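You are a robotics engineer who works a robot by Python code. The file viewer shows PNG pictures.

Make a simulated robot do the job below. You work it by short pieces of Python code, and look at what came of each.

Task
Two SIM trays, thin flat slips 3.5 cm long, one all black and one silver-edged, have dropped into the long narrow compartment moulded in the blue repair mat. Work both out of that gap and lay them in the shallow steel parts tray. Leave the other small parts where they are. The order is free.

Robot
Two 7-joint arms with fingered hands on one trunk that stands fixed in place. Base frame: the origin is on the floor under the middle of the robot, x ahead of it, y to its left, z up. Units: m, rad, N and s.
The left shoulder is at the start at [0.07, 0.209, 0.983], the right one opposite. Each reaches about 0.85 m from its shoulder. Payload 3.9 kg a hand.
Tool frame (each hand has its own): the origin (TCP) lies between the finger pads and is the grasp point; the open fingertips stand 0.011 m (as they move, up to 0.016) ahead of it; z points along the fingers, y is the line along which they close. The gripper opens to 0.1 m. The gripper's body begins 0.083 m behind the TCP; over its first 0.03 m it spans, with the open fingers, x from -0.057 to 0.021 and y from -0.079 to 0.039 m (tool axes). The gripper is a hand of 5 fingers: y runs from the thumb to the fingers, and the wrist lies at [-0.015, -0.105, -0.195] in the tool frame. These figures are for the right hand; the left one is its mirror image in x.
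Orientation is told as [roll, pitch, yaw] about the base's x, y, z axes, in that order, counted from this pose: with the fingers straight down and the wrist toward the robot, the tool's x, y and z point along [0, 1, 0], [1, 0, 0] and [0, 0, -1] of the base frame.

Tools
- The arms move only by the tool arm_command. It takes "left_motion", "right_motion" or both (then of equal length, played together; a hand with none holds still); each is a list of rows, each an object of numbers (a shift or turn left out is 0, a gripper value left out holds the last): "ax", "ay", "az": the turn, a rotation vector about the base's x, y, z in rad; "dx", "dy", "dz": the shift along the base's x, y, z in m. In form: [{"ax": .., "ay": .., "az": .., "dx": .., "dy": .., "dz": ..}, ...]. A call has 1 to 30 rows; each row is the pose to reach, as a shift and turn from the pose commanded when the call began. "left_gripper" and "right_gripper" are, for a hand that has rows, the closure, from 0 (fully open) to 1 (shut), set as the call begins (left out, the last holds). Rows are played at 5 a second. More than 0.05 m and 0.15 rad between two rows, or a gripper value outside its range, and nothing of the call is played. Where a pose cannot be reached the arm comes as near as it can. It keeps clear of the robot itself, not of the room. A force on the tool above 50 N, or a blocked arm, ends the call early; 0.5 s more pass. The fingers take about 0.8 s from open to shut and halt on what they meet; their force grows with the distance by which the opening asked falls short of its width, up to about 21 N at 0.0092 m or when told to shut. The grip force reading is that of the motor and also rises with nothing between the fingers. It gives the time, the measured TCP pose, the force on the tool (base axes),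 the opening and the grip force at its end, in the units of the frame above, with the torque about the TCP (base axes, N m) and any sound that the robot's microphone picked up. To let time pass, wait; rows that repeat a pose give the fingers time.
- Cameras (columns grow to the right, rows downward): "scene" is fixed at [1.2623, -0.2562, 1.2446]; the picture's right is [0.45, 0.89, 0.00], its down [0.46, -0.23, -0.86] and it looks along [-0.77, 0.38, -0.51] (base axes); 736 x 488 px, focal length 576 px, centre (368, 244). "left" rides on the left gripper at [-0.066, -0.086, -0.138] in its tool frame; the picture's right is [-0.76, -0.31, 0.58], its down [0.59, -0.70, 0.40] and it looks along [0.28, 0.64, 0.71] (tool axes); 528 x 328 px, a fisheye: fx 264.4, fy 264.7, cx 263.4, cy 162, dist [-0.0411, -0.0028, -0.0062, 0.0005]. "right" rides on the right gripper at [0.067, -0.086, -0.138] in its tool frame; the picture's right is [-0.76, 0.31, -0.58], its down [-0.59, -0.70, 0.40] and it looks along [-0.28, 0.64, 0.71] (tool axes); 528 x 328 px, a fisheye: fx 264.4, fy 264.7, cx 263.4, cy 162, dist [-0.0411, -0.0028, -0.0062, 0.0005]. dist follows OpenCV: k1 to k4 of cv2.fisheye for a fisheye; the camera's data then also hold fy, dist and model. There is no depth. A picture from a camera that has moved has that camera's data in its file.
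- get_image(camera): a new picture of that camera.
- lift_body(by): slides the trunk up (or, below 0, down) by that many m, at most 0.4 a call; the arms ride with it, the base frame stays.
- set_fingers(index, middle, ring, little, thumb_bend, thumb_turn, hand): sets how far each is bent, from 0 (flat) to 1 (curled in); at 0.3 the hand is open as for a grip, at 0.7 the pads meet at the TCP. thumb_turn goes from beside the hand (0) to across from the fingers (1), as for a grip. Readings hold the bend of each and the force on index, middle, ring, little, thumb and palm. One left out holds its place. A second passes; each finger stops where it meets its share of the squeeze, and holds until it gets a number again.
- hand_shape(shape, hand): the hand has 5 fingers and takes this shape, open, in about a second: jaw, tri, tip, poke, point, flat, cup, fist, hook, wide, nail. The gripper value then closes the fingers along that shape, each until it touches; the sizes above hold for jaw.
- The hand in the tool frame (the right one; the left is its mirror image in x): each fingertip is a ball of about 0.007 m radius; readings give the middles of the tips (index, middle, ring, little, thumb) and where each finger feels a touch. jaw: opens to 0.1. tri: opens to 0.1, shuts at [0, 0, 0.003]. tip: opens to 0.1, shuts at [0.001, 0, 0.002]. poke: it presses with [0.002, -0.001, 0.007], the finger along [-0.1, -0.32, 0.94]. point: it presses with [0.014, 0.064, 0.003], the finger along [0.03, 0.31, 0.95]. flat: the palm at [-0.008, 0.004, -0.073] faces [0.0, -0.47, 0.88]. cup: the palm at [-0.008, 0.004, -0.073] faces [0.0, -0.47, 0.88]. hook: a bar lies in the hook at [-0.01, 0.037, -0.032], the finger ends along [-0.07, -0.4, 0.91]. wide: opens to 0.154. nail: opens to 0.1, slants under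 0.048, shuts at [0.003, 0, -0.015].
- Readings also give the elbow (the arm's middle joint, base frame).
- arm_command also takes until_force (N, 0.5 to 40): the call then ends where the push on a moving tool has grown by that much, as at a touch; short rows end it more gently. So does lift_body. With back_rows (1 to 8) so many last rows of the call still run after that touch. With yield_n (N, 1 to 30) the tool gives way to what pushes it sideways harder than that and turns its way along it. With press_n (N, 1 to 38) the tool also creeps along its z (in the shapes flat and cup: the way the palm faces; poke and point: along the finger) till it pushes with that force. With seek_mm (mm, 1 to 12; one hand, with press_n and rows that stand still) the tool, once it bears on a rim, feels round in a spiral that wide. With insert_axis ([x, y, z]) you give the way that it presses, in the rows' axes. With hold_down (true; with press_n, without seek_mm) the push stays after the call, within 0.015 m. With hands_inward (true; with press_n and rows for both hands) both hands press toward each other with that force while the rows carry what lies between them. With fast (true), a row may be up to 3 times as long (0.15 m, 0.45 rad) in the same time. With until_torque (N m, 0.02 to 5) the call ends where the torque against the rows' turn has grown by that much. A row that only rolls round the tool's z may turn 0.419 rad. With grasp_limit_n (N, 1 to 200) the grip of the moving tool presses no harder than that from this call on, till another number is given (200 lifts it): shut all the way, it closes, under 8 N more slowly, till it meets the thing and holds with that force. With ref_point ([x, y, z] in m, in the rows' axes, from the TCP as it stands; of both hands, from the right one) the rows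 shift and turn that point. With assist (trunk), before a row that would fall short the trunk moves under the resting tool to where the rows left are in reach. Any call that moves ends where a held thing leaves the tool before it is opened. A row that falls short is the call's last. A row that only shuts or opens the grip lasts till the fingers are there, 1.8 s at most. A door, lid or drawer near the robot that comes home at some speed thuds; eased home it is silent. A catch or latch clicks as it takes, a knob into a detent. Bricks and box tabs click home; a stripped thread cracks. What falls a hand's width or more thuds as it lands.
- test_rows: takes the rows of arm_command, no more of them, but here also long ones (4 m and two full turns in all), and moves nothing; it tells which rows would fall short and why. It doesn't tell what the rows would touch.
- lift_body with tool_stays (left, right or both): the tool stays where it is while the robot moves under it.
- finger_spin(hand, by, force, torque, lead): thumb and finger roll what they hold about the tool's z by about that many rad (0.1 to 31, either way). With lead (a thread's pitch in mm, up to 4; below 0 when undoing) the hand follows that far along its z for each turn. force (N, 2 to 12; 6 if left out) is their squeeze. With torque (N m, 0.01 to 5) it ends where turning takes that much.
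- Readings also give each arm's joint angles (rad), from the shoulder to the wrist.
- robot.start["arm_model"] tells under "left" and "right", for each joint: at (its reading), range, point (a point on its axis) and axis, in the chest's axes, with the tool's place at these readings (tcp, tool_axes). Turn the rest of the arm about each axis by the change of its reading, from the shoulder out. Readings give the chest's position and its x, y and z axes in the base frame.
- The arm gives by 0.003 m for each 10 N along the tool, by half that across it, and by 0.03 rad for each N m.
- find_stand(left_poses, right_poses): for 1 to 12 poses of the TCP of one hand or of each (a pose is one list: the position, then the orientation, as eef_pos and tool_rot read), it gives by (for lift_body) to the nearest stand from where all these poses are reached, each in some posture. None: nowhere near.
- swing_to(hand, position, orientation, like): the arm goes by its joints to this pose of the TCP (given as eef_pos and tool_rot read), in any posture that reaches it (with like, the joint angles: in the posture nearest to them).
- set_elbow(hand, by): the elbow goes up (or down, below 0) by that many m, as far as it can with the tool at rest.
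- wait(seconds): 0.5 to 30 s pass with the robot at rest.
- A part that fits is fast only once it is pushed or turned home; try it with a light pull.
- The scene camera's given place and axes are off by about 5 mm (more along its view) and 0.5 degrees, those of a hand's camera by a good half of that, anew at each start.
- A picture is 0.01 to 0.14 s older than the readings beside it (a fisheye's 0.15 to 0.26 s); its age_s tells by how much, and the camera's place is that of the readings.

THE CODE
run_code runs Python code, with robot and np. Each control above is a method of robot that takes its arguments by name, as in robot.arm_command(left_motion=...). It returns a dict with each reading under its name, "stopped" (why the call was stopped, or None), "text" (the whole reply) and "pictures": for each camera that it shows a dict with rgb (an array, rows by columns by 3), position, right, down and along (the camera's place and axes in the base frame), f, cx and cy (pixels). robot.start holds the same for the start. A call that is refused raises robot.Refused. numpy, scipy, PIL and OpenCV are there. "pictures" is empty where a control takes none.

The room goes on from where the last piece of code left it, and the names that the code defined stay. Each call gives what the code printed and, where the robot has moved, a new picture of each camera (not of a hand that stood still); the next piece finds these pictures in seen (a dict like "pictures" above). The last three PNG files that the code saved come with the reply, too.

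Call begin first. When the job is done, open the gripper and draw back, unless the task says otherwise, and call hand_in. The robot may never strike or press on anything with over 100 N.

Request:
begin()

```text
The code runs in /workdir/runs/start0.
time: 0.0
left_eef_pos: [0.4902, 0.2535, 1.0331]
left_tool_rot: [0.003, -0.002, 0.076]
left_contact_force: [0.1, 0.4, 0.9]
left_moment: [0.01, -0.04, -0.05]
left_finger_gap: 0.1001
left_grip_force: 0.1
left_shape: jaw
left_bend: [0.3, 0.3, 0.3, 0.3, 0.3, 0.98]
left_finger forces: [0.0, 0.0, 0.0, 0.0, 0.0, 0.0]
left_fingertips: [[-0.0063, 0.0548, -0.0002], [0.0108, 0.0565, 0.0032], [0.0282, 0.0578, -0.0003], [0.0433, 0.0539, -0.0209], [0.0, -0.0578, 0.0037]]
left_joint angles: [2.683, 1.159, 1.059, 1.95, 1.133, 1.761, -2.889]
left_elbow: [0.1439, 0.4603, 1.1007]
right_eef_pos: [0.3521, -0.1008, 1.0416]
right_tool_rot: [0.002, 0.001, 0.074]
right_contact_force: [0.0, -0.1, 0.6]
right_moment: [0.0, 0.0, 0.0]
right_finger_gap: 0.0999
right_grip_force: 0.2
right_shape: jaw
right_bend: [0.3, 0.3, 0.3, 0.3, 0.3, 0.98]
right_finger forces: [0.0, 0.1, 0.0, 0.0, 0.0, 0.0]
right_fingertips: [[0.0064, 0.0541, -0.0003], [-0.0115, 0.057, 0.004], [-0.0275, 0.0566, -0.0003], [-0.0424, 0.053, -0.0206], [0.0, -0.0581, 0.0032]]
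right_joint angles: [2.665, 1.0, 1.433, 2.271, 1.318, 1.897, -2.548]
right_elbow: [0.1551, -0.4377, 1.1409]
trunk travel left (down, up): [-0.625, 0.215]
chest position: [0.0003, 0.0003, 0.9837]
chest axes: [[1.0, 0.0, 0.0], [0.0, 1.0, 0.0], [0.0, 0.0, 1.0]]
at 0 s; pictures: scene, right, left
```

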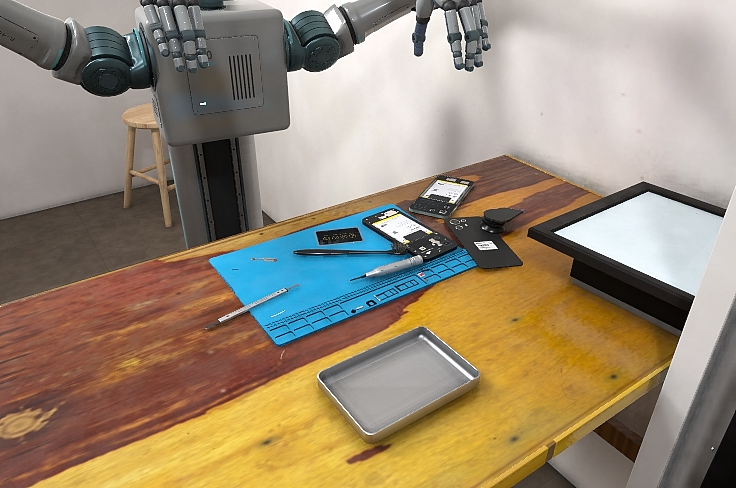

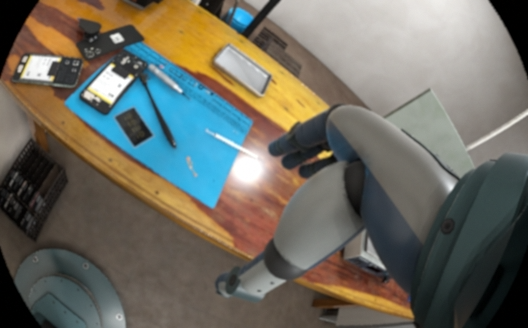

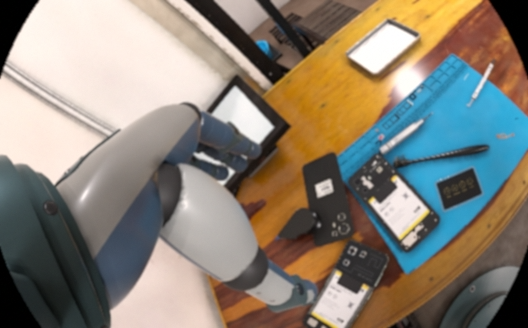

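```python
from PIL import Image
import cv2
print(robot.start.keys())
p=robot.start['pictures']
for k,v in p.items():
    print(k,{a:(b if a!='rgb' else b.shape) for a,b in v.items()})
im=Image.fromarray(p['scene']['rgb'])
im.crop((200,170,540,370)).resize((1700,1000),Image.LANCZOS).save('a.png')
print(robot.start['arm_model'])
```

```text
dict_keys(['stopped', 'text', 'time', 'left_eef_pos', 'left_tool_rot', 'left_contact_force', 'left_moment', 'left_finger_gap', 'left_grip_force', 'left_shape', 'left_bend', 'left_finger forces', 'left_fingertips', 'left_joint angles', 'left_elbow', 'right_eef_pos', 'right_tool_rot', 'right_contact_force', 'right_moment', 'right_finger_gap', 'right_grip_force', 'right_shape', 'right_bend', 'right_finger forces', 'right_fingertips', 'right_joint angles', 'right_elbow', 'trunk travel left (down, up)', 'chest position', 'chest axes', 'pictures', 'arm_model'])
scene {'position': array([ 1.2623, -0.2562,  1.2446]), 'right': array([0.4466, 0.8948, 0.    ]), 'down': array([ 0.456 , -0.2276, -0.8604]), 'along': array([-0.7699,  0.3842, -0.5096]), 'f': 575.7, 'cx': 368.0, 'cy': 244.0, 'age_s': 0.047, 'rgb': (488, 736, 3)}
right {'position': array([ 0.262 , -0.0407,  1.1802]), 'right': array([ 0.3619, -0.7323,  0.5767]), 'down': array([-0.6594, -0.6385, -0.397 ]), 'along': array([ 0.6589, -0.2366, -0.714 ]), 'f': 264.4, 'cx': 263.4, 'cy': 162.0, 'fy': 264.7, 'dist': array([-0.0411, -0.0028, -0.0062,  0.0005]), 'model': 'fisheye', 'age_s': 0.21, 'rgb': (328, 528, 3)}
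left {'position': array([0.4101, 0.1804, 1.1713]), 'right': array([-0.2475, -0.7787, -0.5765]), 'down': array([-0.745 ,  0.5333, -0.4005]), 'along': array([ 0.6194,  0.3303, -0.7122]), 'f': 264.4, 'cx': 263.4, 'cy': 162.0, 'fy': 264.7, 'dist': array([-0.0411, -0.0028, -0.0062,  0.0005]), 'model': 'fisheye', 'age_s': 0.193, 'rgb': (328, 528, 3)}
{'left': {'at': [2.6824, 1.15942, 1.05994, 1.94918, 1.13324, 1.76069, -2.88904], 'range': [[-1.15192, 2.96706], [-0.40143, 2.56563], [-2.56563, 2.56563], [0.03491, 2.51327], [-2.86234, 2.86234], [-2.86234, 2.86234], [-3.00197, 3.00197]], 'point': [[0.07, 0.1395, 0.0], [0.07, 0.2087, 0.0], [0.0853, 0.288, 0.031], [0.1446, 0.4625, 0.1181], [0.2305, 0.4125, 0.1693], [0.3842, 0.2607, 0.2454], [0.4173, 0.2631, 0.2015]], 'axis': [[0.0, -1.0, 0.0], [-0.8964, 0.0, 0.4432], [-0.1772, -0.9166, -0.3585], [0.5834, 0.1955, -0.7883], [-0.6711, 0.6628, -0.3322], [-0.1908, 0.8268, 0.5292], [-0.6009, -0.0446, 0.7981]], 'slides': [False, False, False, False, False, False, False], 'tcp': [0.4904, 0.2535, 0.0506], 'tool_axes': [[-0.0744, 0.9972, -0.0004], [0.9972, 0.0744, 0.0009], [0.001, -0.0003, -1.0]]}, 'right': {'at': [2.66425, 1.00025, 1.43379, 2.26998, 1.31737, 1.89665, -2.54905], 'range': [[-1.15192, 2.96706], [-0.40143, 2.56563], [-2.56563, 2.56563], [0.03491, 2.51327], [-2.86234, 2.86234], [-2.86234, 2.86234], [-3.00197, 3.00197]], 'point': [[0.07, -0.1395, 0.0], [0.07, -0.2087, 0.0], [0.0914, -0.2815, 0.0415], [0.1564, -0.4353, 0.1584], [0.1961, -0.3417, 0.2048], [0.248, -0.1238, 0.2529], [0.2809, -0.1214, 0.209]], 'axis': [[0.0, -1.0, 0.0], [0.8883, 0.0, -0.4593], [0.2481, -0.8416, 0.4798], [-0.8271, 0.0738, 0.5572], [0.2263, 0.9511, 0.21], [-0.1385, 0.711, -0.6894], [0.5988, 0.0447, -0.7996]], 'slides': [False, False, False, False, False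, False, False], 'tcp': [0.3514, -0.101, 0.0578], 'tool_axes': [[-0.0727, 0.9974, 0.0013], [0.9974, 0.0727, -0.0017], [-0.0018, 0.0012, -1.0]]}}
at 0 s; pictures: a.png
```

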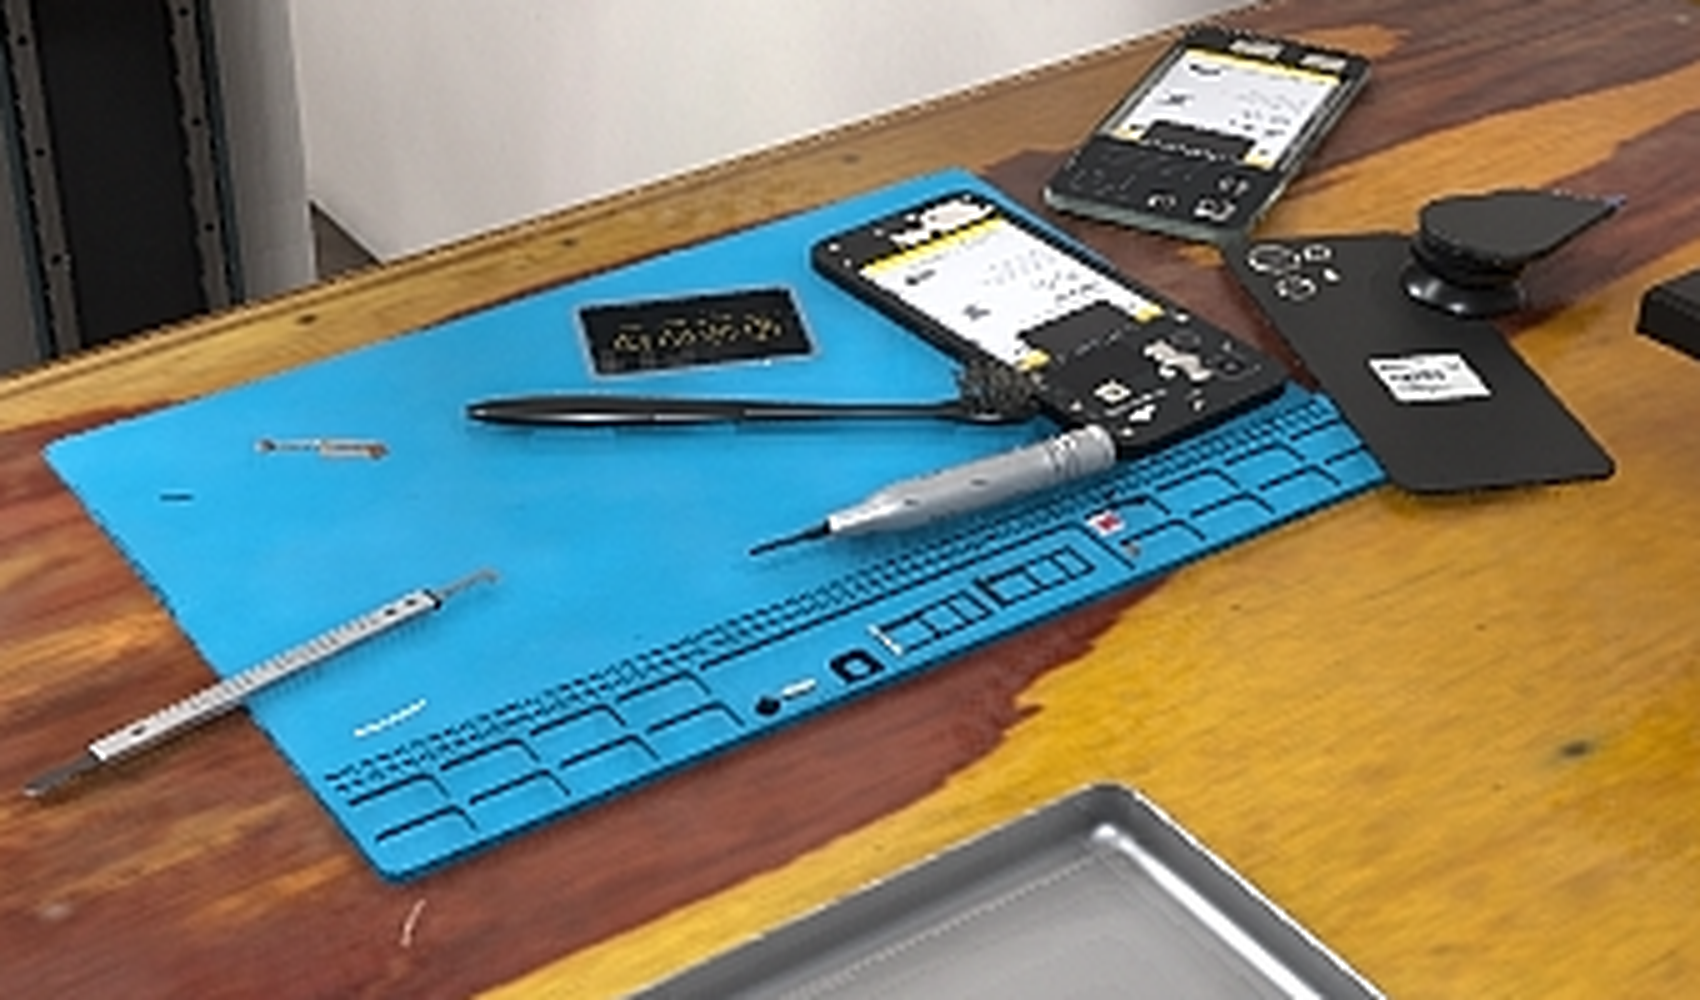

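```python
from scipy.spatial.transform import Rotation as Rot
def ray(c,u,v):
    if c.get('model')=='fisheye':
        K=np.array([[c['f'],0,c['cx']],[0,c['fy'],c['cy']],[0,0,1]])
        xd=(u-c['cx'])/c['f']; yd=(v-c['cy'])/c['fy']
        td=np.hypot(xd,yd); th=td; k=c['dist']
        for _ in range(20):
            th=td/(1+k[0]*th**2+k[1]*th**4+k[2]*th**6+k[3]*th**8)
        s=np.sin(th)/max(td,1e-9)
        d=np.array([xd*s,yd*s,np.cos(th)])
    else:
        d=np.array([(u-c['cx'])/c['f'],(v-c['cy'])/c['f'],1.]); d/=np.linalg.norm(d)
    return d[0]*np.array(c['right'])+d[1]*np.array(c['down'])+d[2]*np.array(c['along'])
def proj(c,P):
    P=np.asarray(P,float); d=P-np.array(c['position'])
    x=d@np.array(c['right']);y=d@np.array(c['down']);z=d@np.array(c['along'])
    if c.get('model')=='fisheye':
        r=np.hypot(x,y); th=np.arctan2(r,z);k=c['dist']
        td=th*(1+k[0]*th**2+k[1]*th**4+k[2]*th**6+k[3]*th**8)
        s=td/np.maximum(r,1e-12)
        return np.stack([c['cx']+c['f']*x*s,c['cy']+c['fy']*y*s],-1)
    return np.stack([c['cx']+c['f']*x/z,c['cy']+c['f']*y/z],-1)
def onz(c,u,v,z):
    d=ray(c,u,v);o=np.array(c['position']);return o+d*(z-o[2])/d[2]
def tri(obs):
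    A=np.zeros((3,3));b=np.zeros(3)
    for c,u,v in obs:
        d=ray(c,u,v);M=np.eye(3)-np.outer(d,d);A+=M;b+=M@np.array(c['position'])
    P=np.linalg.solve(A,b)
    return P,[np.round(proj(c,P)-[u,v],1) for c,u,v in obs]
def ortho(c,x0,x1,y0,y1,z,res=0.0005,grid=0.02,name=None):
    # up = +x, left = +y
    xs=np.arange(x1,x0,-res);ys=np.arange(y1,y0,-res)
    X,Y=np.meshgrid(xs,ys,indexing='ij')
    uv=proj(c,np.stack([X,Y,np.full_like(X,z)],-1)).astype(np.float32)
    o=cv2.remap(np.ascontiguousarray(c['rgb']),uv[...,0],uv[...,1],cv2.INTER_CUBIC)
    if grid:
        for x in np.arange(np.ceil(x0/grid)*grid,x1,grid):
            r=int(round((x1-x)/res)); cv2.line(o,(0,r),(12,r),(255,0,0),1);cv2.putText(o,'%.3f'%x,(14,r+4),0,0.4,(255,0,0),1)
            for y in np.arange(np.ceil(y0/grid)*grid,y1,grid):
                cc=int(round((y1-y)/res)); cv2.drawMarker(o,(cc,r),(255,0,0),cv2.MARKER_CROSS,5,1)
        for y in np.arange(np.ceil(y0/grid)*grid,y1,grid):
            cc=int(round((y1-y)/res)); cv2.line(o,(cc,0),(cc,12),(255,0,0),1);cv2.putText(o,'%.3f'%y,(cc-20,24),0,0.4,(255,0,0),1)
    if name: Image.fromarray(o).save(name)
    return o
def zoom(c,box,s,name):
    im=Image.fromarray(c['rgb']).crop(box);im.resize((im.width*s,im.height*s),Image.BICUBIC).save(name)
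S=p['scene'];Rr=p['right'];L=p['left']
print('near right corner',tri([(S,209,260.5),(Rr,215,207)]))
print('far right corner',tri([(S,278,346),(Rr,253,120),(L,453,54)]))
print('near left',tri([(S,393,203.5),(Rr,65,102),(L,406,273)]))
zoom(Rr,(0,0,300,230),5,'a.png');zoom(L,(270,0,528,328),4,'b.png')
```

```text
near right corner (array([ 0.48091687, -0.13892944,  0.76999064]), [array([ 0.9, -0.1]), array([0.5, 0.6])])
far right corner (array([ 0.71609955, -0.10660211,  0.76812542]), [array([ 2.1, -0.7]), array([-0.4,  1.6]), array([-0.5, -1.3])])
near left (array([0.43470092, 0.20612316, 0.76860664]), [array([-1. ,  0.7]), array([-1.9, -0.9]), array([ 0.5, -2. ])])
at 0 s; pictures: a.png, b.png
```

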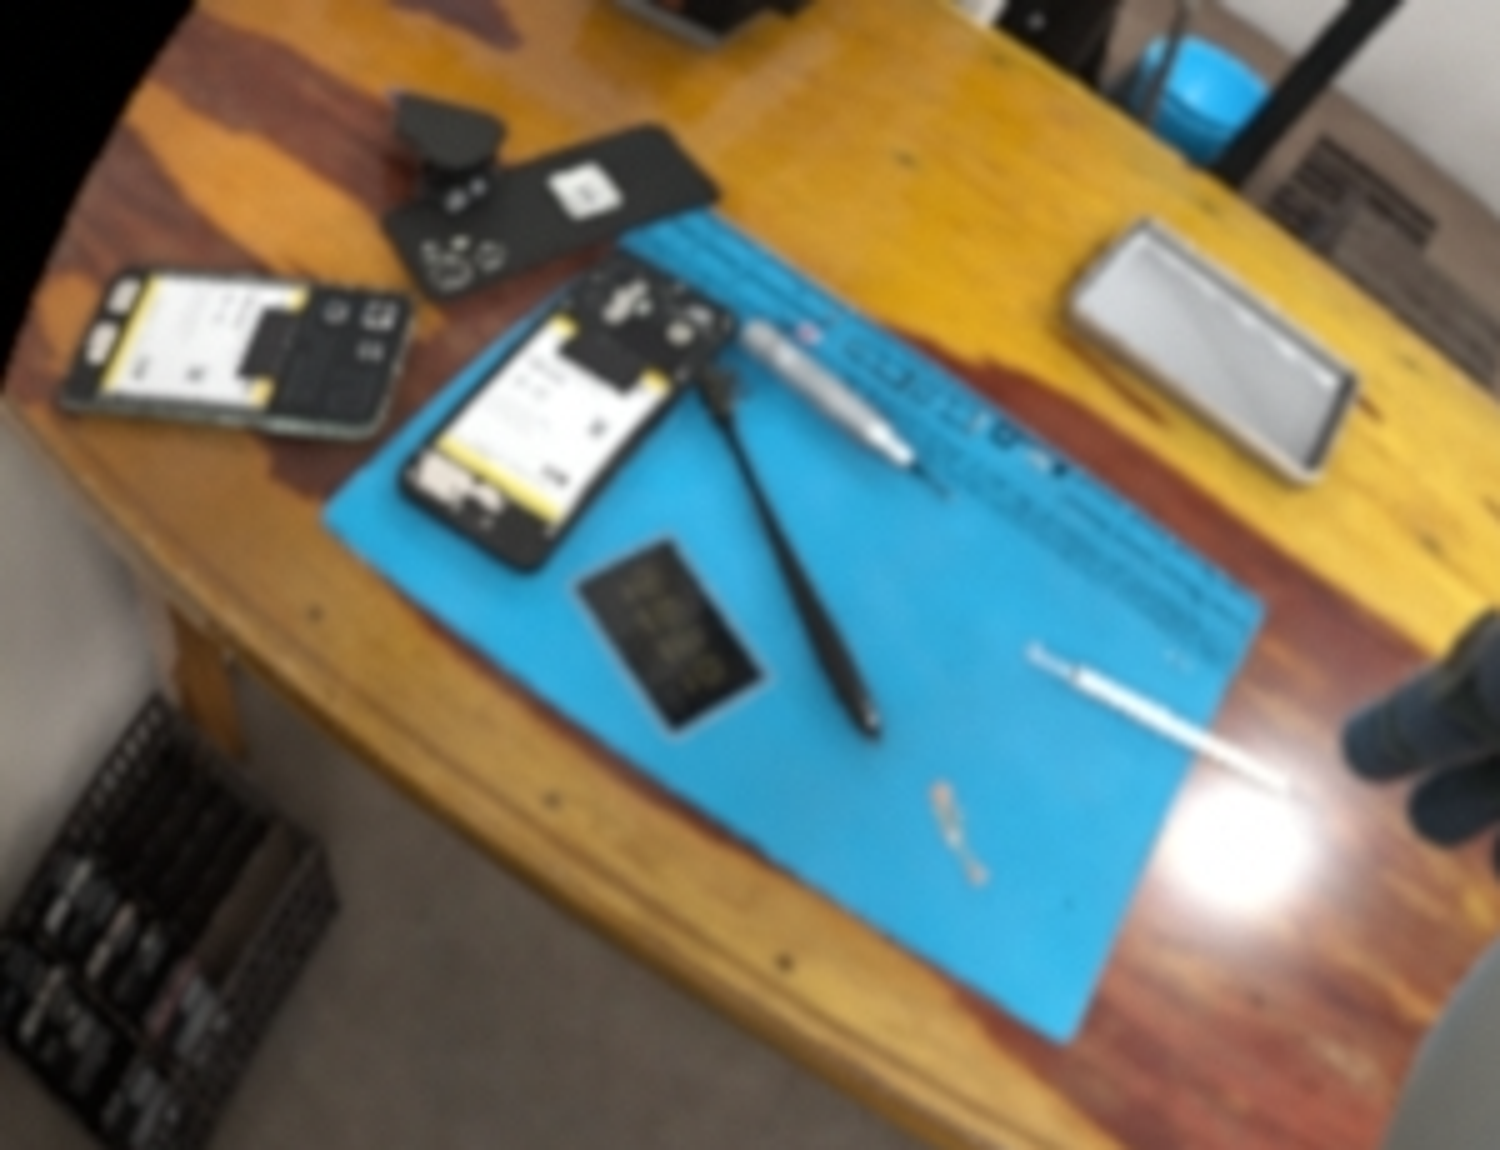

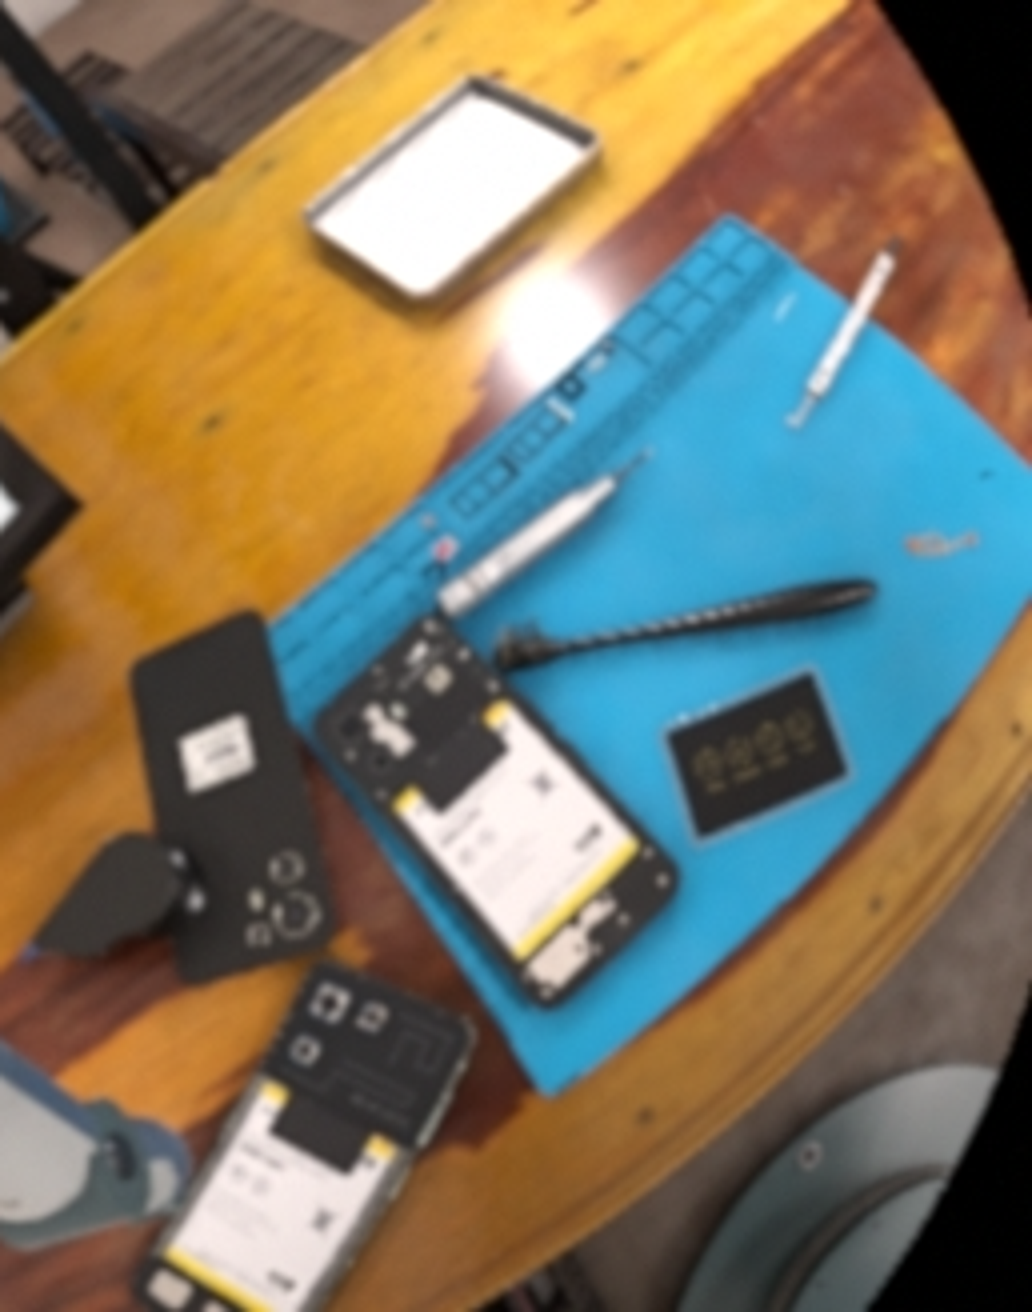

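```python
ortho(S,0.40,1.0,-0.3,0.35,0.769,res=0.0005,grid=0.05,name='a.png')
ortho(S,0.62,0.74,-0.05,0.15,0.769,res=0.000125,grid=0.02,name='b.png');
```

```text
at 0 s; pictures: a.png, b.png
```

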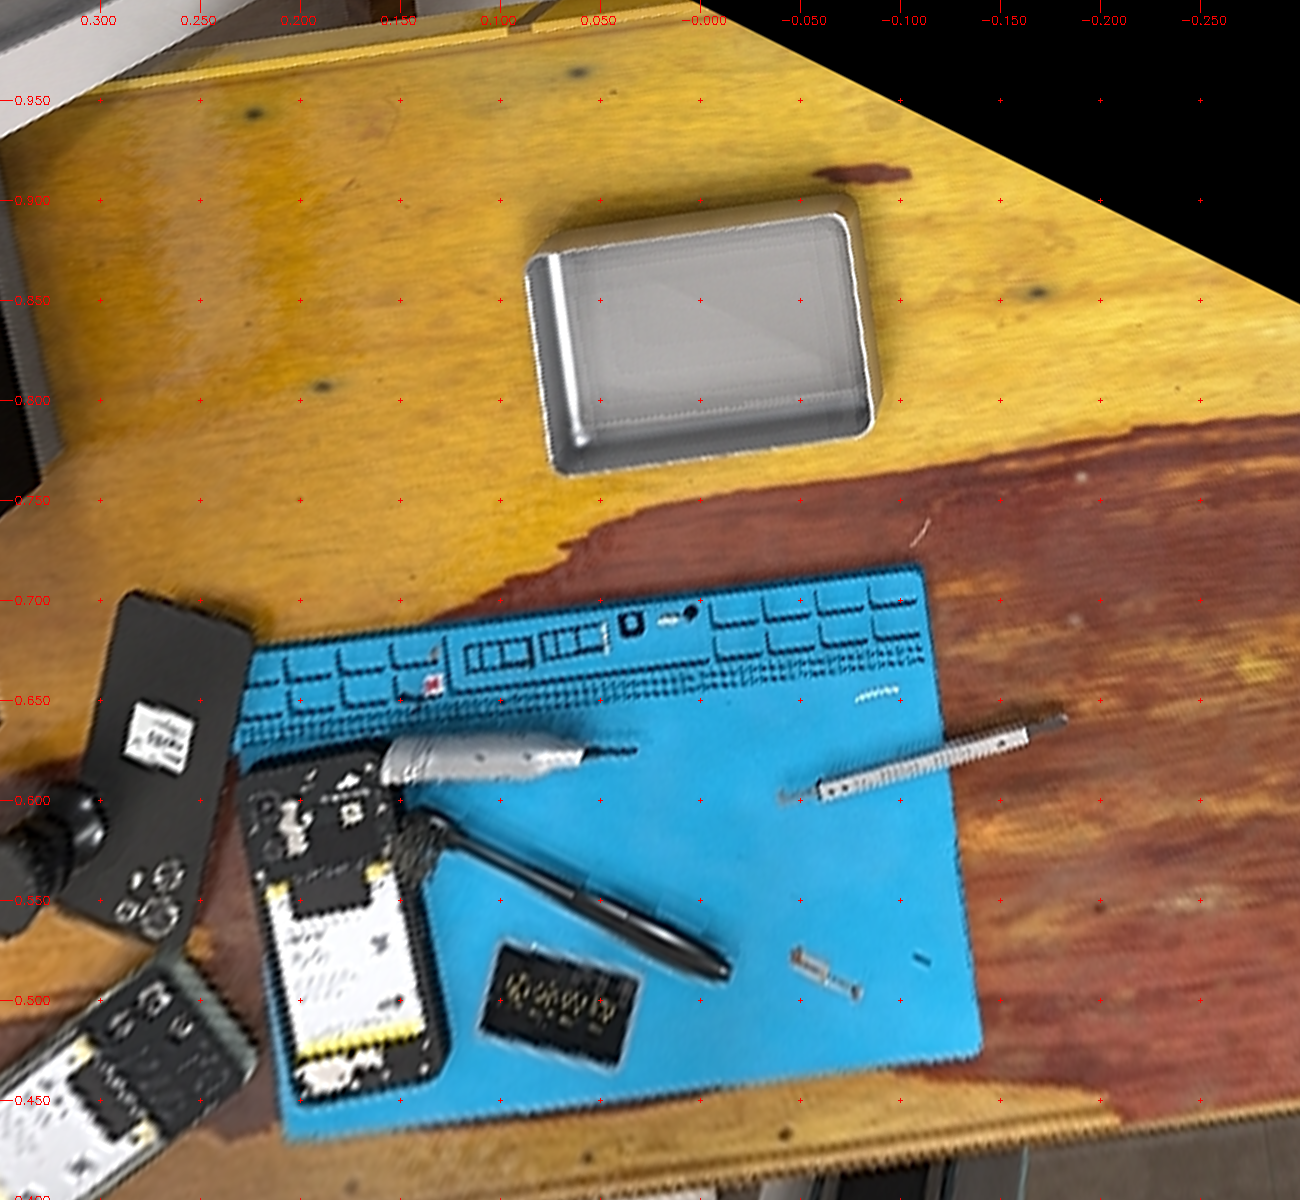

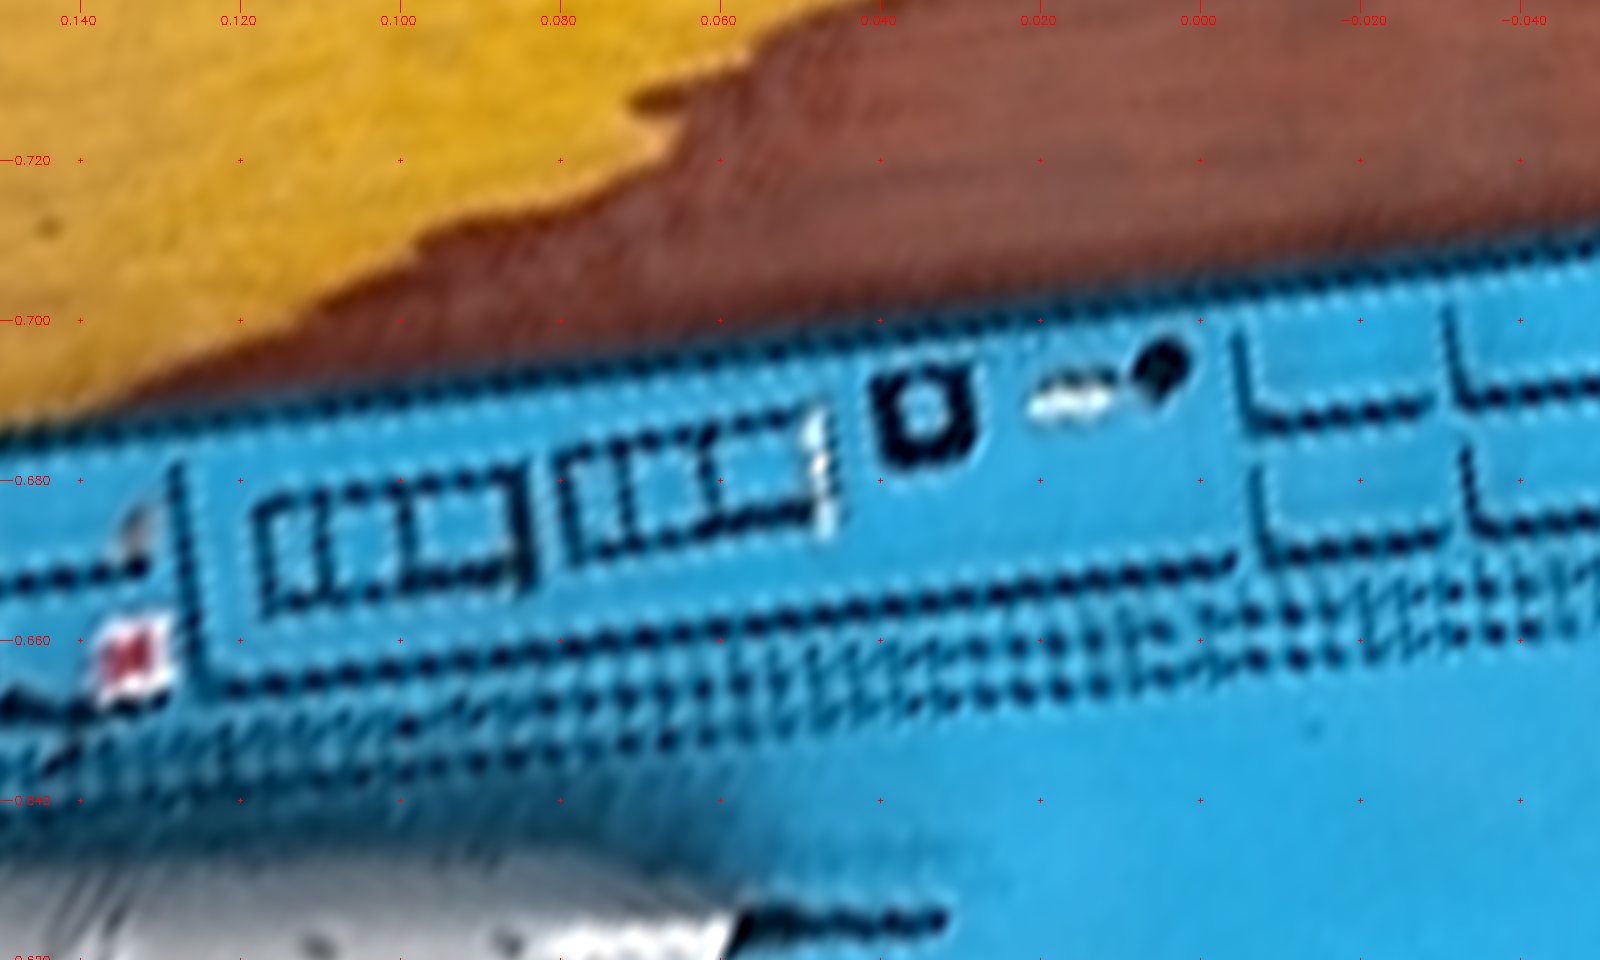

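```python
for h in ['left','right']:
    for poses in ([[0.672,0.10,0.775,0,0,0.13],[0.679,0.063,0.775,0,0,0.13]],[[0.81,0.03,0.78,0,0,0.13]],[[0.83,0.0,0.78,0,0,0.13]],[[0.83,0.0,0.78,0,-0.3,0.13]],[[0.81,0.03,0.78,0,0,-0.2 if h=='left' else 0.3]]):
        try:
            r=robot.find_stand(**{h+'_poses':poses}); print(h,poses,r['text'])
        except Exception as e: print(h,poses,e)
r=robot.hand_shape(shape='nail',hand='right');print(r['text'])
r=robot.hand_shape(shape='nail',hand='left');print(r['text'])
```

```text
left [[0.672, 0.1, 0.775, 0, 0, 0.13], [0.679, 0.063, 0.775, 0, 0, 0.13]] by: 0.0
left [[0.81, 0.03, 0.78, 0, 0, 0.13]] by: None
left [[0.83, 0.0, 0.78, 0, 0, 0.13]] by: None
left [[0.83, 0.0, 0.78, 0, -0.3, 0.13]] by: None
left [[0.81, 0.03, 0.78, 0, 0, -0.2]] by: None
right [[0.672, 0.1, 0.775, 0, 0, 0.13], [0.679, 0.063, 0.775, 0, 0, 0.13]] by: 0.0
right [[0.81, 0.03, 0.78, 0, 0, 0.13]] by: None
right [[0.83, 0.0, 0.78, 0, 0, 0.13]] by: None
right [[0.83, 0.0, 0.78, 0, -0.3, 0.13]] by: None
right [[0.81, 0.03, 0.78, 0, 0, 0.3]] by: None
time: 0.9
left_eef_pos: [0.4902, 0.2535, 1.0332]
left_tool_rot: [0.003, -0.002, 0.076]
left_contact_force: [-0.1, 0.3, -0.8]
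left_moment: [-0.03, 0.03, 0.02]
left_finger_gap: 0.1001
left_grip_force: 0.1
left_shape: jaw
left_bend: [0.3, 0.3, 0.3, 0.3, 0.3, 0.98]
left_finger forces: [0.0, 0.0, 0.0, 0.1, 0.1, 0.1]
left_fingertips: [[-0.0063, 0.0548, -0.0002], [0.0108, 0.0565, 0.0032], [0.0282, 0.0578, -0.0003], [0.0433, 0.0539, -0.0209], [0.0, -0.0578, 0.0037]]
left_joint angles: [2.683, 1.159, 1.059, 1.95, 1.133, 1.761, -2.889]
left_elbow: [0.1439, 0.4603, 1.1007]
right_eef_pos: [0.352, -0.1008, 1.0416]
right_tool_rot: [0.002, 0.001, 0.074]
right_contact_force: [-0.5, 0.3, 0.3]
right_moment: [-0.01, -0.02, 0.01]
right_finger_gap: 0.0996
right_grip_force: 0.0
right_shape: nail
right_bend: [0.3, 0.89, 0.9, 0.91, 0.29, 0.98]
right_finger forces: [0.1, 0.1, 0.0, 0.1, 0.0, 0.0]
right_fingertips: [[0.0011, 0.055, 0.0004], [-0.0093, -0.0095, -0.0298], [-0.0242, -0.0151, -0.0349], [-0.0348, -0.0139, -0.0407], [0.0, -0.0581, 0.0032]]
right_joint angles: [2.665, 1.0, 1.433, 2.271, 1.318, 1.897, -2.548]
right_elbow: [0.1551, -0.4377, 1.1409]
trunk travel left (down, up): [-0.625, 0.215]
chest position: [0.0003, 0.0003, 0.9837]
chest axes: [[1.0, 0.0, 0.0], [0.0, 1.0, 0.0], [0.0, 0.0, 1.0]]
time: 1.8
left_eef_pos: [0.4902, 0.2535, 1.0332]
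left_tool_rot: [0.003, -0.002, 0.076]
left_contact_force: [0.2, 0.1, 0.7]
left_moment: [-0.03, 0.03, 0.03]
left_finger_gap: 0.1001
left_grip_force: 0.0
left_shape: nail
left_bend: [0.3, 0.89, 0.9, 0.91, 0.29, 0.98]
left_finger forces: [0.0, 0.1, 0.1, 0.0, 0.1, 0.0]
left_fingertips: [[-0.0015, 0.0557, 0.0005], [0.0088, -0.0097, -0.0294], [0.0244, -0.0145, -0.0338], [0.0349, -0.0137, -0.0403], [0.0, -0.0578, 0.0037]]
left_joint angles: [2.683, 1.159, 1.059, 1.95, 1.133, 1.761, -2.889]
left_elbow: [0.1439, 0.4603, 1.1007]
right_eef_pos: [0.352, -0.1008, 1.0416]
right_tool_rot: [0.002, 0.001, 0.074]
right_contact_force: [0.3, 0.1, 0.4]
right_moment: [-0.03, 0.02, -0.01]
right_finger_gap: 0.0996
right_grip_force: 0.0
right_shape: nail
right_bend: [0.3, 0.91, 0.93, 0.95, 0.29, 0.98]
right_finger forces: [0.1, 0.0, 0.0, 0.0, 0.0, 0.1]
right_fingertips: [[0.0011, 0.055, 0.0004], [-0.0091, -0.0121, -0.0319], [-0.024, -0.0157, -0.0396], [-0.0324, -0.0162, -0.0471], [0.0, -0.0581, 0.0032]]
right_joint angles: [2.665, 1.0, 1.433, 2.271, 1.318, 1.897, -2.548]
right_elbow: [0.1551, -0.4377, 1.1409]
trunk travel left (down, up): [-0.625, 0.215]
chest position: [0.0003, 0.0003, 0.9837]
chest axes: [[1.0, 0.0, 0.0], [0.0, 1.0, 0.0], [0.0, 0.0, 1.0]]
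at 2 s; pictures: scene
```

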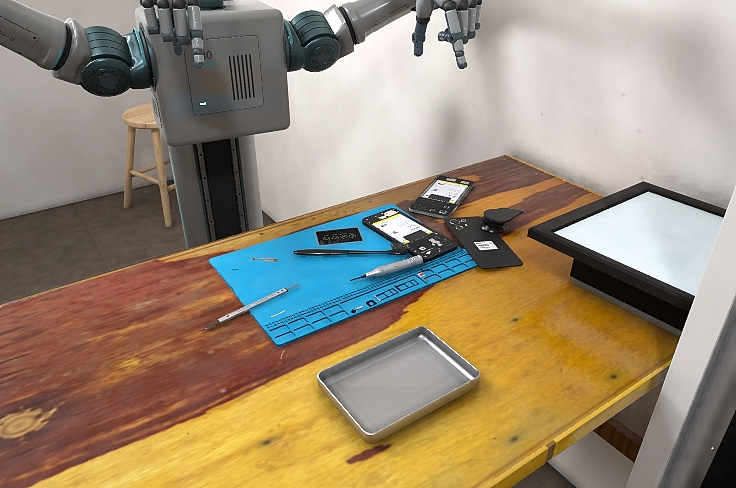

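```python
for poses in ([[0.815,0.03,0.78,0,-0.3,-0.1]],[[0.815,0.03,0.78,0,-0.4,0.0]],[[0.825,0.0,0.78,0,-0.5,0.0]],[[0.83,0.0,0.78,0,-0.6,0.0]],[[0.81,0.04,0.78,0,-0.25,-0.2]]):
    print(poses,robot.find_stand(left_poses=poses)['text'])
ims=[]
for g in [0.5,0.6,0.7,0.75,0.8,0.85,0.9,1.0]:
    r=robot.arm_command(left_motion=[{}],left_gripper=g)
    print(g,r['left_finger_gap'],r['left_fingertips'][0],r['left_fingertips'][4],r['left_bend'],r['left_grip_force'], list(r['pictures'].keys()))
    if g in (0.5,0.7,0.85,1.0):
        ims.append(robot.get_image(camera='left')['pictures']['left']['rgb'])
Image.fromarray(np.vstack([np.hstack(ims[:2]),np.hstack(ims[2:])])).resize((1584,984),Image.BICUBIC).save('a.png')
print(r['text'])
```

```text
[[0.815, 0.03, 0.78, 0, -0.3, -0.1]] by: None
[[0.815, 0.03, 0.78, 0, -0.4, 0.0]] by: -0.1
[[0.825, 0.0, 0.78, 0, -0.5, 0.0]] by: None
[[0.83, 0.0, 0.78, 0, -0.6, 0.0]] by: -0.1
[[0.81, 0.04, 0.78, 0, -0.25, -0.2]] by: None
0.5 0.0501 [-0.0006, 0.0318, -0.0125] [-0.001, -0.0308, -0.0126] [0.57, 0.91, 0.94, 0.96, 0.4, 1.0] 0.0 []
0.6 0.0387 [-0.0018, 0.0261, -0.0147] [-0.0026, -0.0258, -0.0138] [0.66, 0.91, 0.94, 0.96, 0.45, 1.0] 0.0 []
0.7 0.0293 [-0.0021, 0.0218, -0.014] [-0.0021, -0.0236, -0.0156] [0.7, 0.91, 0.93, 0.96, 0.48, 1.0] 0.0 []
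0.75 0.024 [-0.0027, 0.0182, -0.014] [-0.0026, -0.0194, -0.0149] [0.72, 0.91, 0.94, 0.96, 0.48, 1.0] 0.0 []
0.8 0.0209 [-0.0035, 0.016, -0.0139] [-0.0023, -0.0186, -0.0162] [0.73, 0.91, 0.94, 0.96, 0.48, 1.0] 0.0 []
0.85 0.0148 [-0.0024, 0.0137, -0.0151] [-0.0015, -0.0148, -0.0156] [0.74, 0.91, 0.94, 0.96, 0.48, 1.0] 0.1 []
0.9 0.0099 [-0.0048, 0.0105, -0.0161] [-0.0034, -0.012, -0.0162] [0.76, 0.91, 0.94, 0.96, 0.48, 1.0] 0.0 []
1.0 0.0 [-0.008, 0.0015, -0.0183] [-0.0023, -0.006, -0.0171] [0.81, 0.93, 0.95, 0.98, 0.98, 1.0] 20.7 []
time: 10.1
left_eef_pos: [0.4902, 0.2535, 1.0331]
left_tool_rot: [0.003, -0.002, 0.076]
left_contact_force: [-0.3, 0.2, -0.1]
left_mean force: [-0.2, -0.2, -0.13]
left_moment: [-0.04, 0.01, -0.01]
left_finger_gap: 0.0
left_grip_force: 20.7
left_shape: nail
left_bend: [0.81, 0.93, 0.95, 0.98, 0.98, 1.0]
left_finger forces: [0.0, 0.0, 0.0, 0.1, 0.1, 0.1]
left_fingertips: [[-0.008, 0.0015, -0.0183], [0.0093, -0.0127, -0.0356], [0.0233, -0.0178, -0.0439], [0.033, -0.0157, -0.0519], [-0.0023, -0.006, -0.0171]]
left_joint angles: [2.683, 1.159, 1.059, 1.95, 1.133, 1.761, -2.889]
left_elbow: [0.1439, 0.4603, 1.1007]
right_eef_pos: [0.352, -0.1008, 1.0416]
right_tool_rot: [0.002, 0.001, 0.074]
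right_contact_force: [-0.2, -0.3, 0.3]
right_mean force: [-0.11, -0.12, 0.08]
right_moment: [-0.01, 0.0, 0.02]
right_finger_gap: 0.0996
right_grip_force: 0.1
right_shape: nail
right_bend: [0.3, 0.91, 0.93, 0.95, 0.29, 0.98]
right_finger forces: [0.1, 0.0, 0.0, 0.0, 0.1, 0.0]
right_fingertips: [[0.0011, 0.055, 0.0004], [-0.0091, -0.0121, -0.0319], [-0.024, -0.0157, -0.0396], [-0.0324, -0.0162, -0.0471], [0.0, -0.0581, 0.0032]]
right_joint angles: [2.665, 1.0, 1.433, 2.271, 1.318, 1.897, -2.548]
right_elbow: [0.1551, -0.4377, 1.1409]
left joints allow a turn about the tool's z of: [0.0, -2.443]
trunk travel left (down, up): [-0.625, 0.215]
chest position: [0.0003, 0.0003, 0.9837]
chest axes: [[1.0, 0.0, 0.0], [0.0, 1.0, 0.0], [0.0, 0.0, 1.0]]
at 10 s; pictures: scene, left, a.png
```

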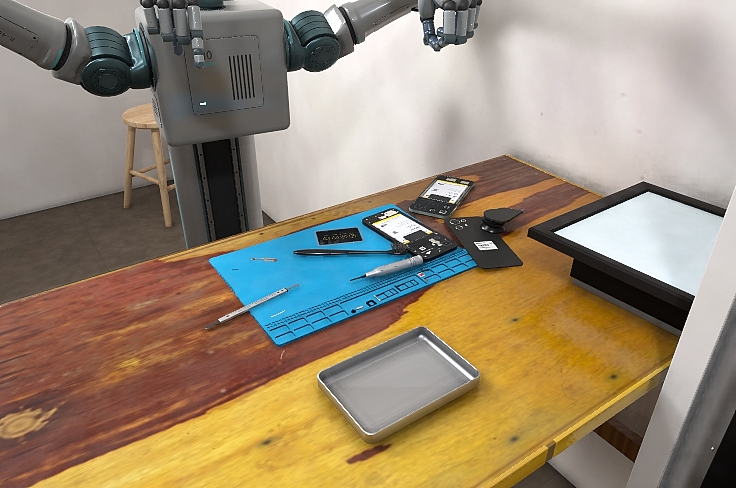

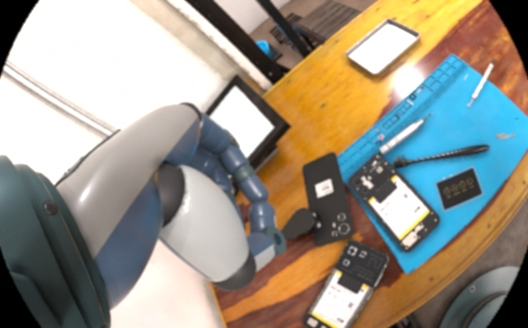

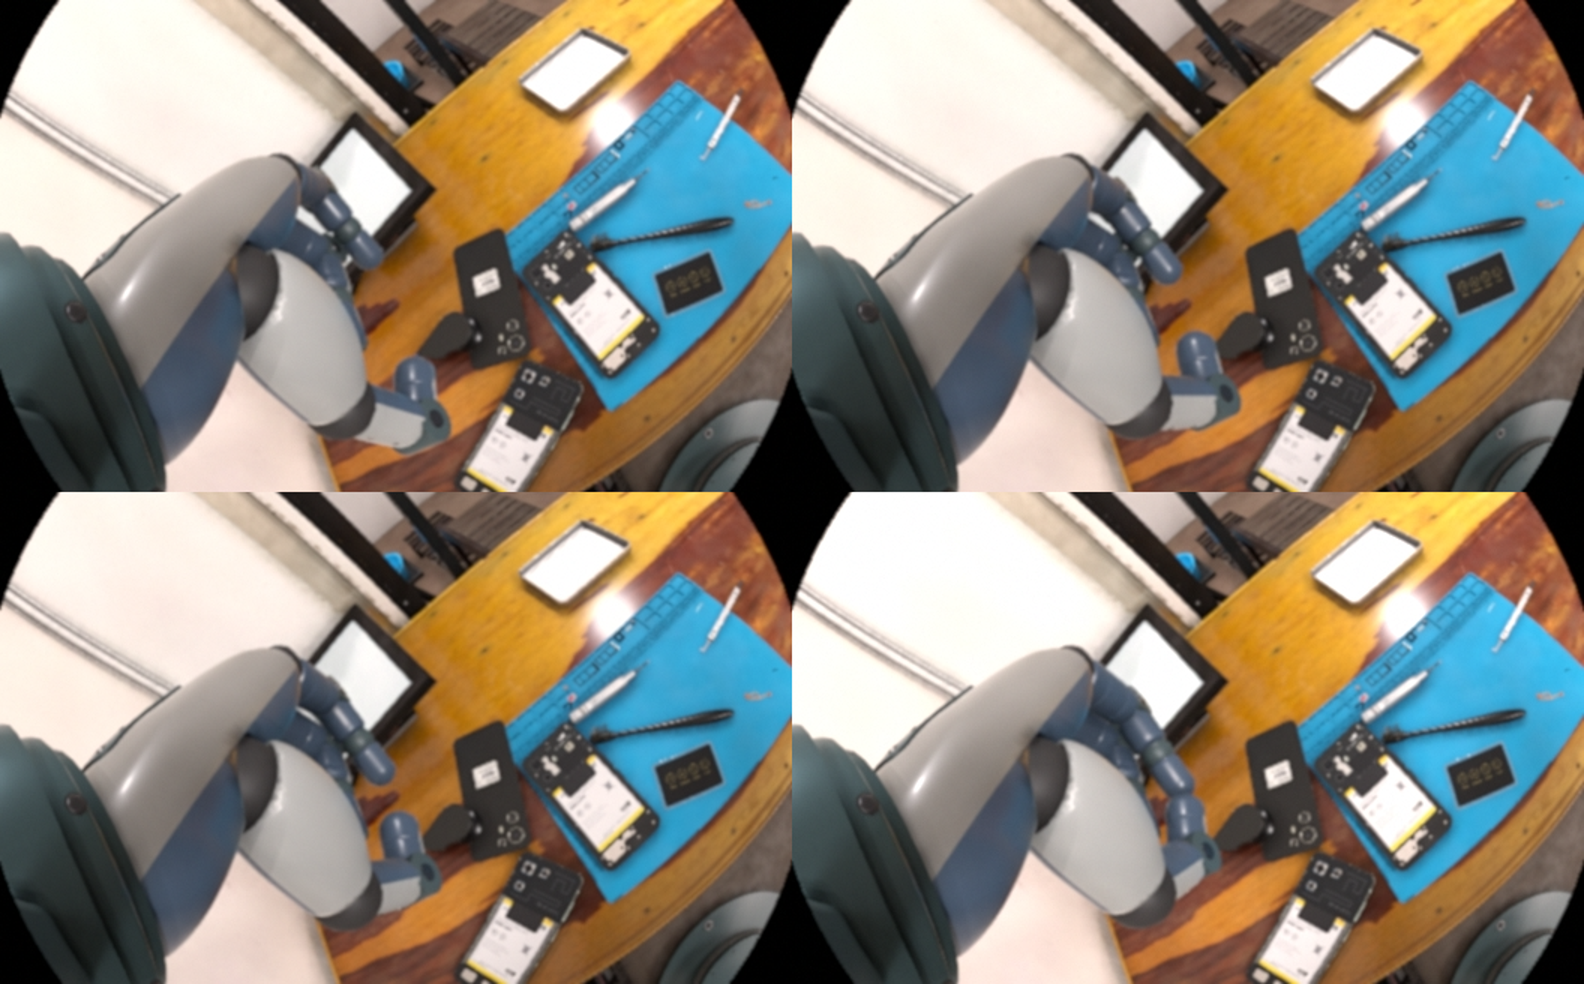

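```python
R0=np.array([[0,1,0],[1,0,0],[0,0,-1]],float).T
def Rm(rpy): return Rot.from_euler('xyz',rpy).as_matrix()
def toolR(rpy): return Rm(rpy)@R0
last=r
def upd(r):
    global last
    last=r; return r
def show(r,h='left'):
    print('t',r['time'],'stop',r['stopped'],'pos',r[h+'_eef_pos'],'rot',r[h+'_tool_rot'],'F',r[h+'_contact_force'],r.get(h+'_mean force'),'gap',r[h+'_finger_gap'],'gf',r[h+'_grip_force'],'ff',r[h+'_finger forces'])
def rows_to(h,pos,rpy,step=0.03,astep=0.1):
    p0=np.array(last[h+'_eef_pos']);r0=last[h+'_tool_rot']
    d=np.array(pos)-p0
    rv=Rot.from_matrix(Rm(rpy)@Rm(r0).T).as_rotvec() if rpy is not None else np.zeros(3)
    n=int(max(1,np.ceil(np.linalg.norm(d)/step),np.ceil(np.linalg.norm(rv)/astep)))
    n=min(n,30)
    return [dict(dx=d[0]*t,dy=d[1]*t,dz=d[2]*t,ax=rv[0]*t,ay=rv[1]*t,az=rv[2]*t) for t in np.arange(1,n+1)/n]
def goto(h,pos,rpy=None,step=0.03,astep=0.1,g=None,**kw):
    rows=rows_to(h,pos,rpy,step,astep)
    a={h+'_motion':rows}
    if g is not None:a[h+'_gripper']=g
    r=upd(robot.arm_command(**a,**kw));show(r,h);return r
def shift(h,d,n=1,g=None,hold=0,**kw):
    rows=[dict(dx=d[0]*t,dy=d[1]*t,dz=d[2]*t) for t in list(np.arange(1,n+1)/n)+[1.]*hold]
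    a={h+'_motion':rows}
    if g is not None:a[h+'_gripper']=g
    r=upd(robot.arm_command(**a,**kw));show(r,h);return r
def pic(cam):
    return robot.get_image(camera=cam)['pictures'][cam]
def tips(r=None,h='left'):
    r=r or last
    T=np.array(r[h+'_fingertips']);return np.array(r[h+'_eef_pos'])+T@toolR(r[h+'_tool_rot']).T
rows=rows_to('left',[0.66,0.10,0.84],[0,0,0.13])
print(robot.test_rows(left_motion=rows)['text'])
```

```text
every row is in reach
left fingertips at the last pose, as now bent (base frame): [[0.663, 0.093, 0.859], [0.646, 0.107, 0.876], [0.639, 0.121, 0.885], [0.64, 0.131, 0.893], [0.655, 0.097, 0.858]]
at 10 s; pictures: scene
```

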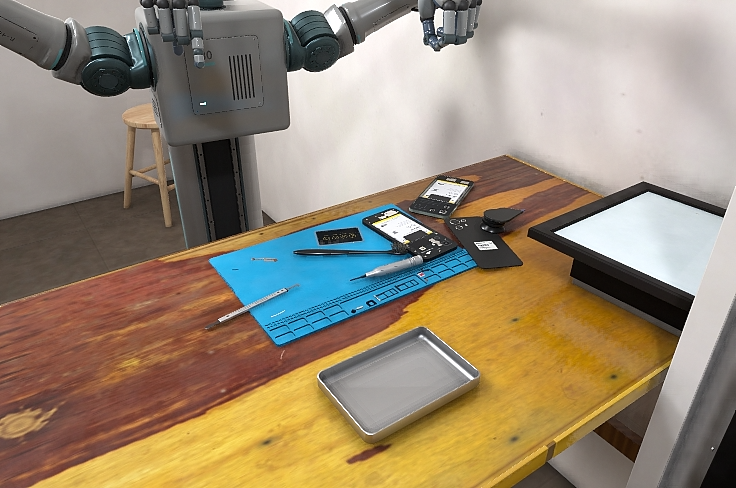

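```python
r=goto('left',[0.66,0.10,0.90],[0,0,0.13],g=0.75)
r=goto('left',[0.672,0.10,0.82],[0,0,0.13],step=0.02)
print(r['text'])
L1=pic('left')
zoom(L1,(200,80,460,300),5,'a.png')
ortho(L1,0.62,0.74,-0.02,0.16,0.769,res=0.000125,grid=0.02,name='b.png');
```

```text
t 12.3 stop None pos [0.6599, 0.0988, 0.8994] rot [-0.006, 0.004, 0.129] F [0.0, -0.1, 0.1] None gap 0.0249 gf 0.1 ff [0.0, 0.0, 0.0, 0.0, 0.1, 0.0]
t 13.8 stop None pos [0.6723, 0.1013, 0.8215] rot [0.002, -0.003, 0.131] F [0.7, -1.1, -0.6] None gap 0.0249 gf 0.1 ff [0.1, 0.0, 0.0, 0.0, 0.0, 0.0]
time: 13.8
left_eef_pos: [0.6723, 0.1013, 0.8215]
left_tool_rot: [0.002, -0.003, 0.131]
left_contact_force: [0.7, -1.1, -0.6]
left_moment: [0.01, -0.05, -0.03]
left_finger_gap: 0.0249
left_grip_force: 0.1
left_shape: nail
left_bend: [0.71, 0.91, 0.93, 0.96, 0.48, 1.0]
left_finger forces: [0.1, 0.0, 0.0, 0.0, 0.0, 0.0]
left_fingertips: [[-0.0024, 0.0203, -0.0141], [0.0079, -0.0114, -0.0326], [0.0243, -0.0155, -0.0404], [0.0341, -0.0165, -0.0489], [-0.0023, -0.0207, -0.0147]]
left_joint angles: [1.99, 0.499, 1.077, 1.449, 1.038, 1.206, -2.295]
left_elbow: [0.3177, 0.3259, 1.0805]
right_eef_pos: [0.3521, -0.1007, 1.0417]
right_tool_rot: [0.002, 0.001, 0.074]
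right_contact_force: [-0.2, -0.6, -0.3]
right_moment: [0.02, -0.04, 0.04]
right_finger_gap: 0.0996
right_grip_force: 0.1
right_shape: nail
right_bend: [0.3, 0.91, 0.93, 0.95, 0.29, 0.98]
right_finger forces: [0.0, 0.0, 0.0, 0.0, 0.0, 0.0]
right_fingertips: [[0.0011, 0.055, 0.0004], [-0.0091, -0.0121, -0.0319], [-0.024, -0.0157, -0.0396], [-0.0324, -0.0162, -0.0471], [0.0, -0.0581, 0.0032]]
right_joint angles: [2.665, 0.998, 1.435, 2.267, 1.318, 1.899, -2.552]
right_elbow: [0.1532, -0.4373, 1.1454]
left joints allow a turn about the tool's z of: [0.524, -1.396]
trunk travel left (down, up): [-0.625, 0.215]
chest position: [0.0002, -0.0005, 0.983]
chest axes: [[1.0, 0.0, 0.0], [0.0, 1.0, 0.0], [0.0, 0.0, 1.0]]
at 14 s; pictures: scene, left, a.png, b.png
```

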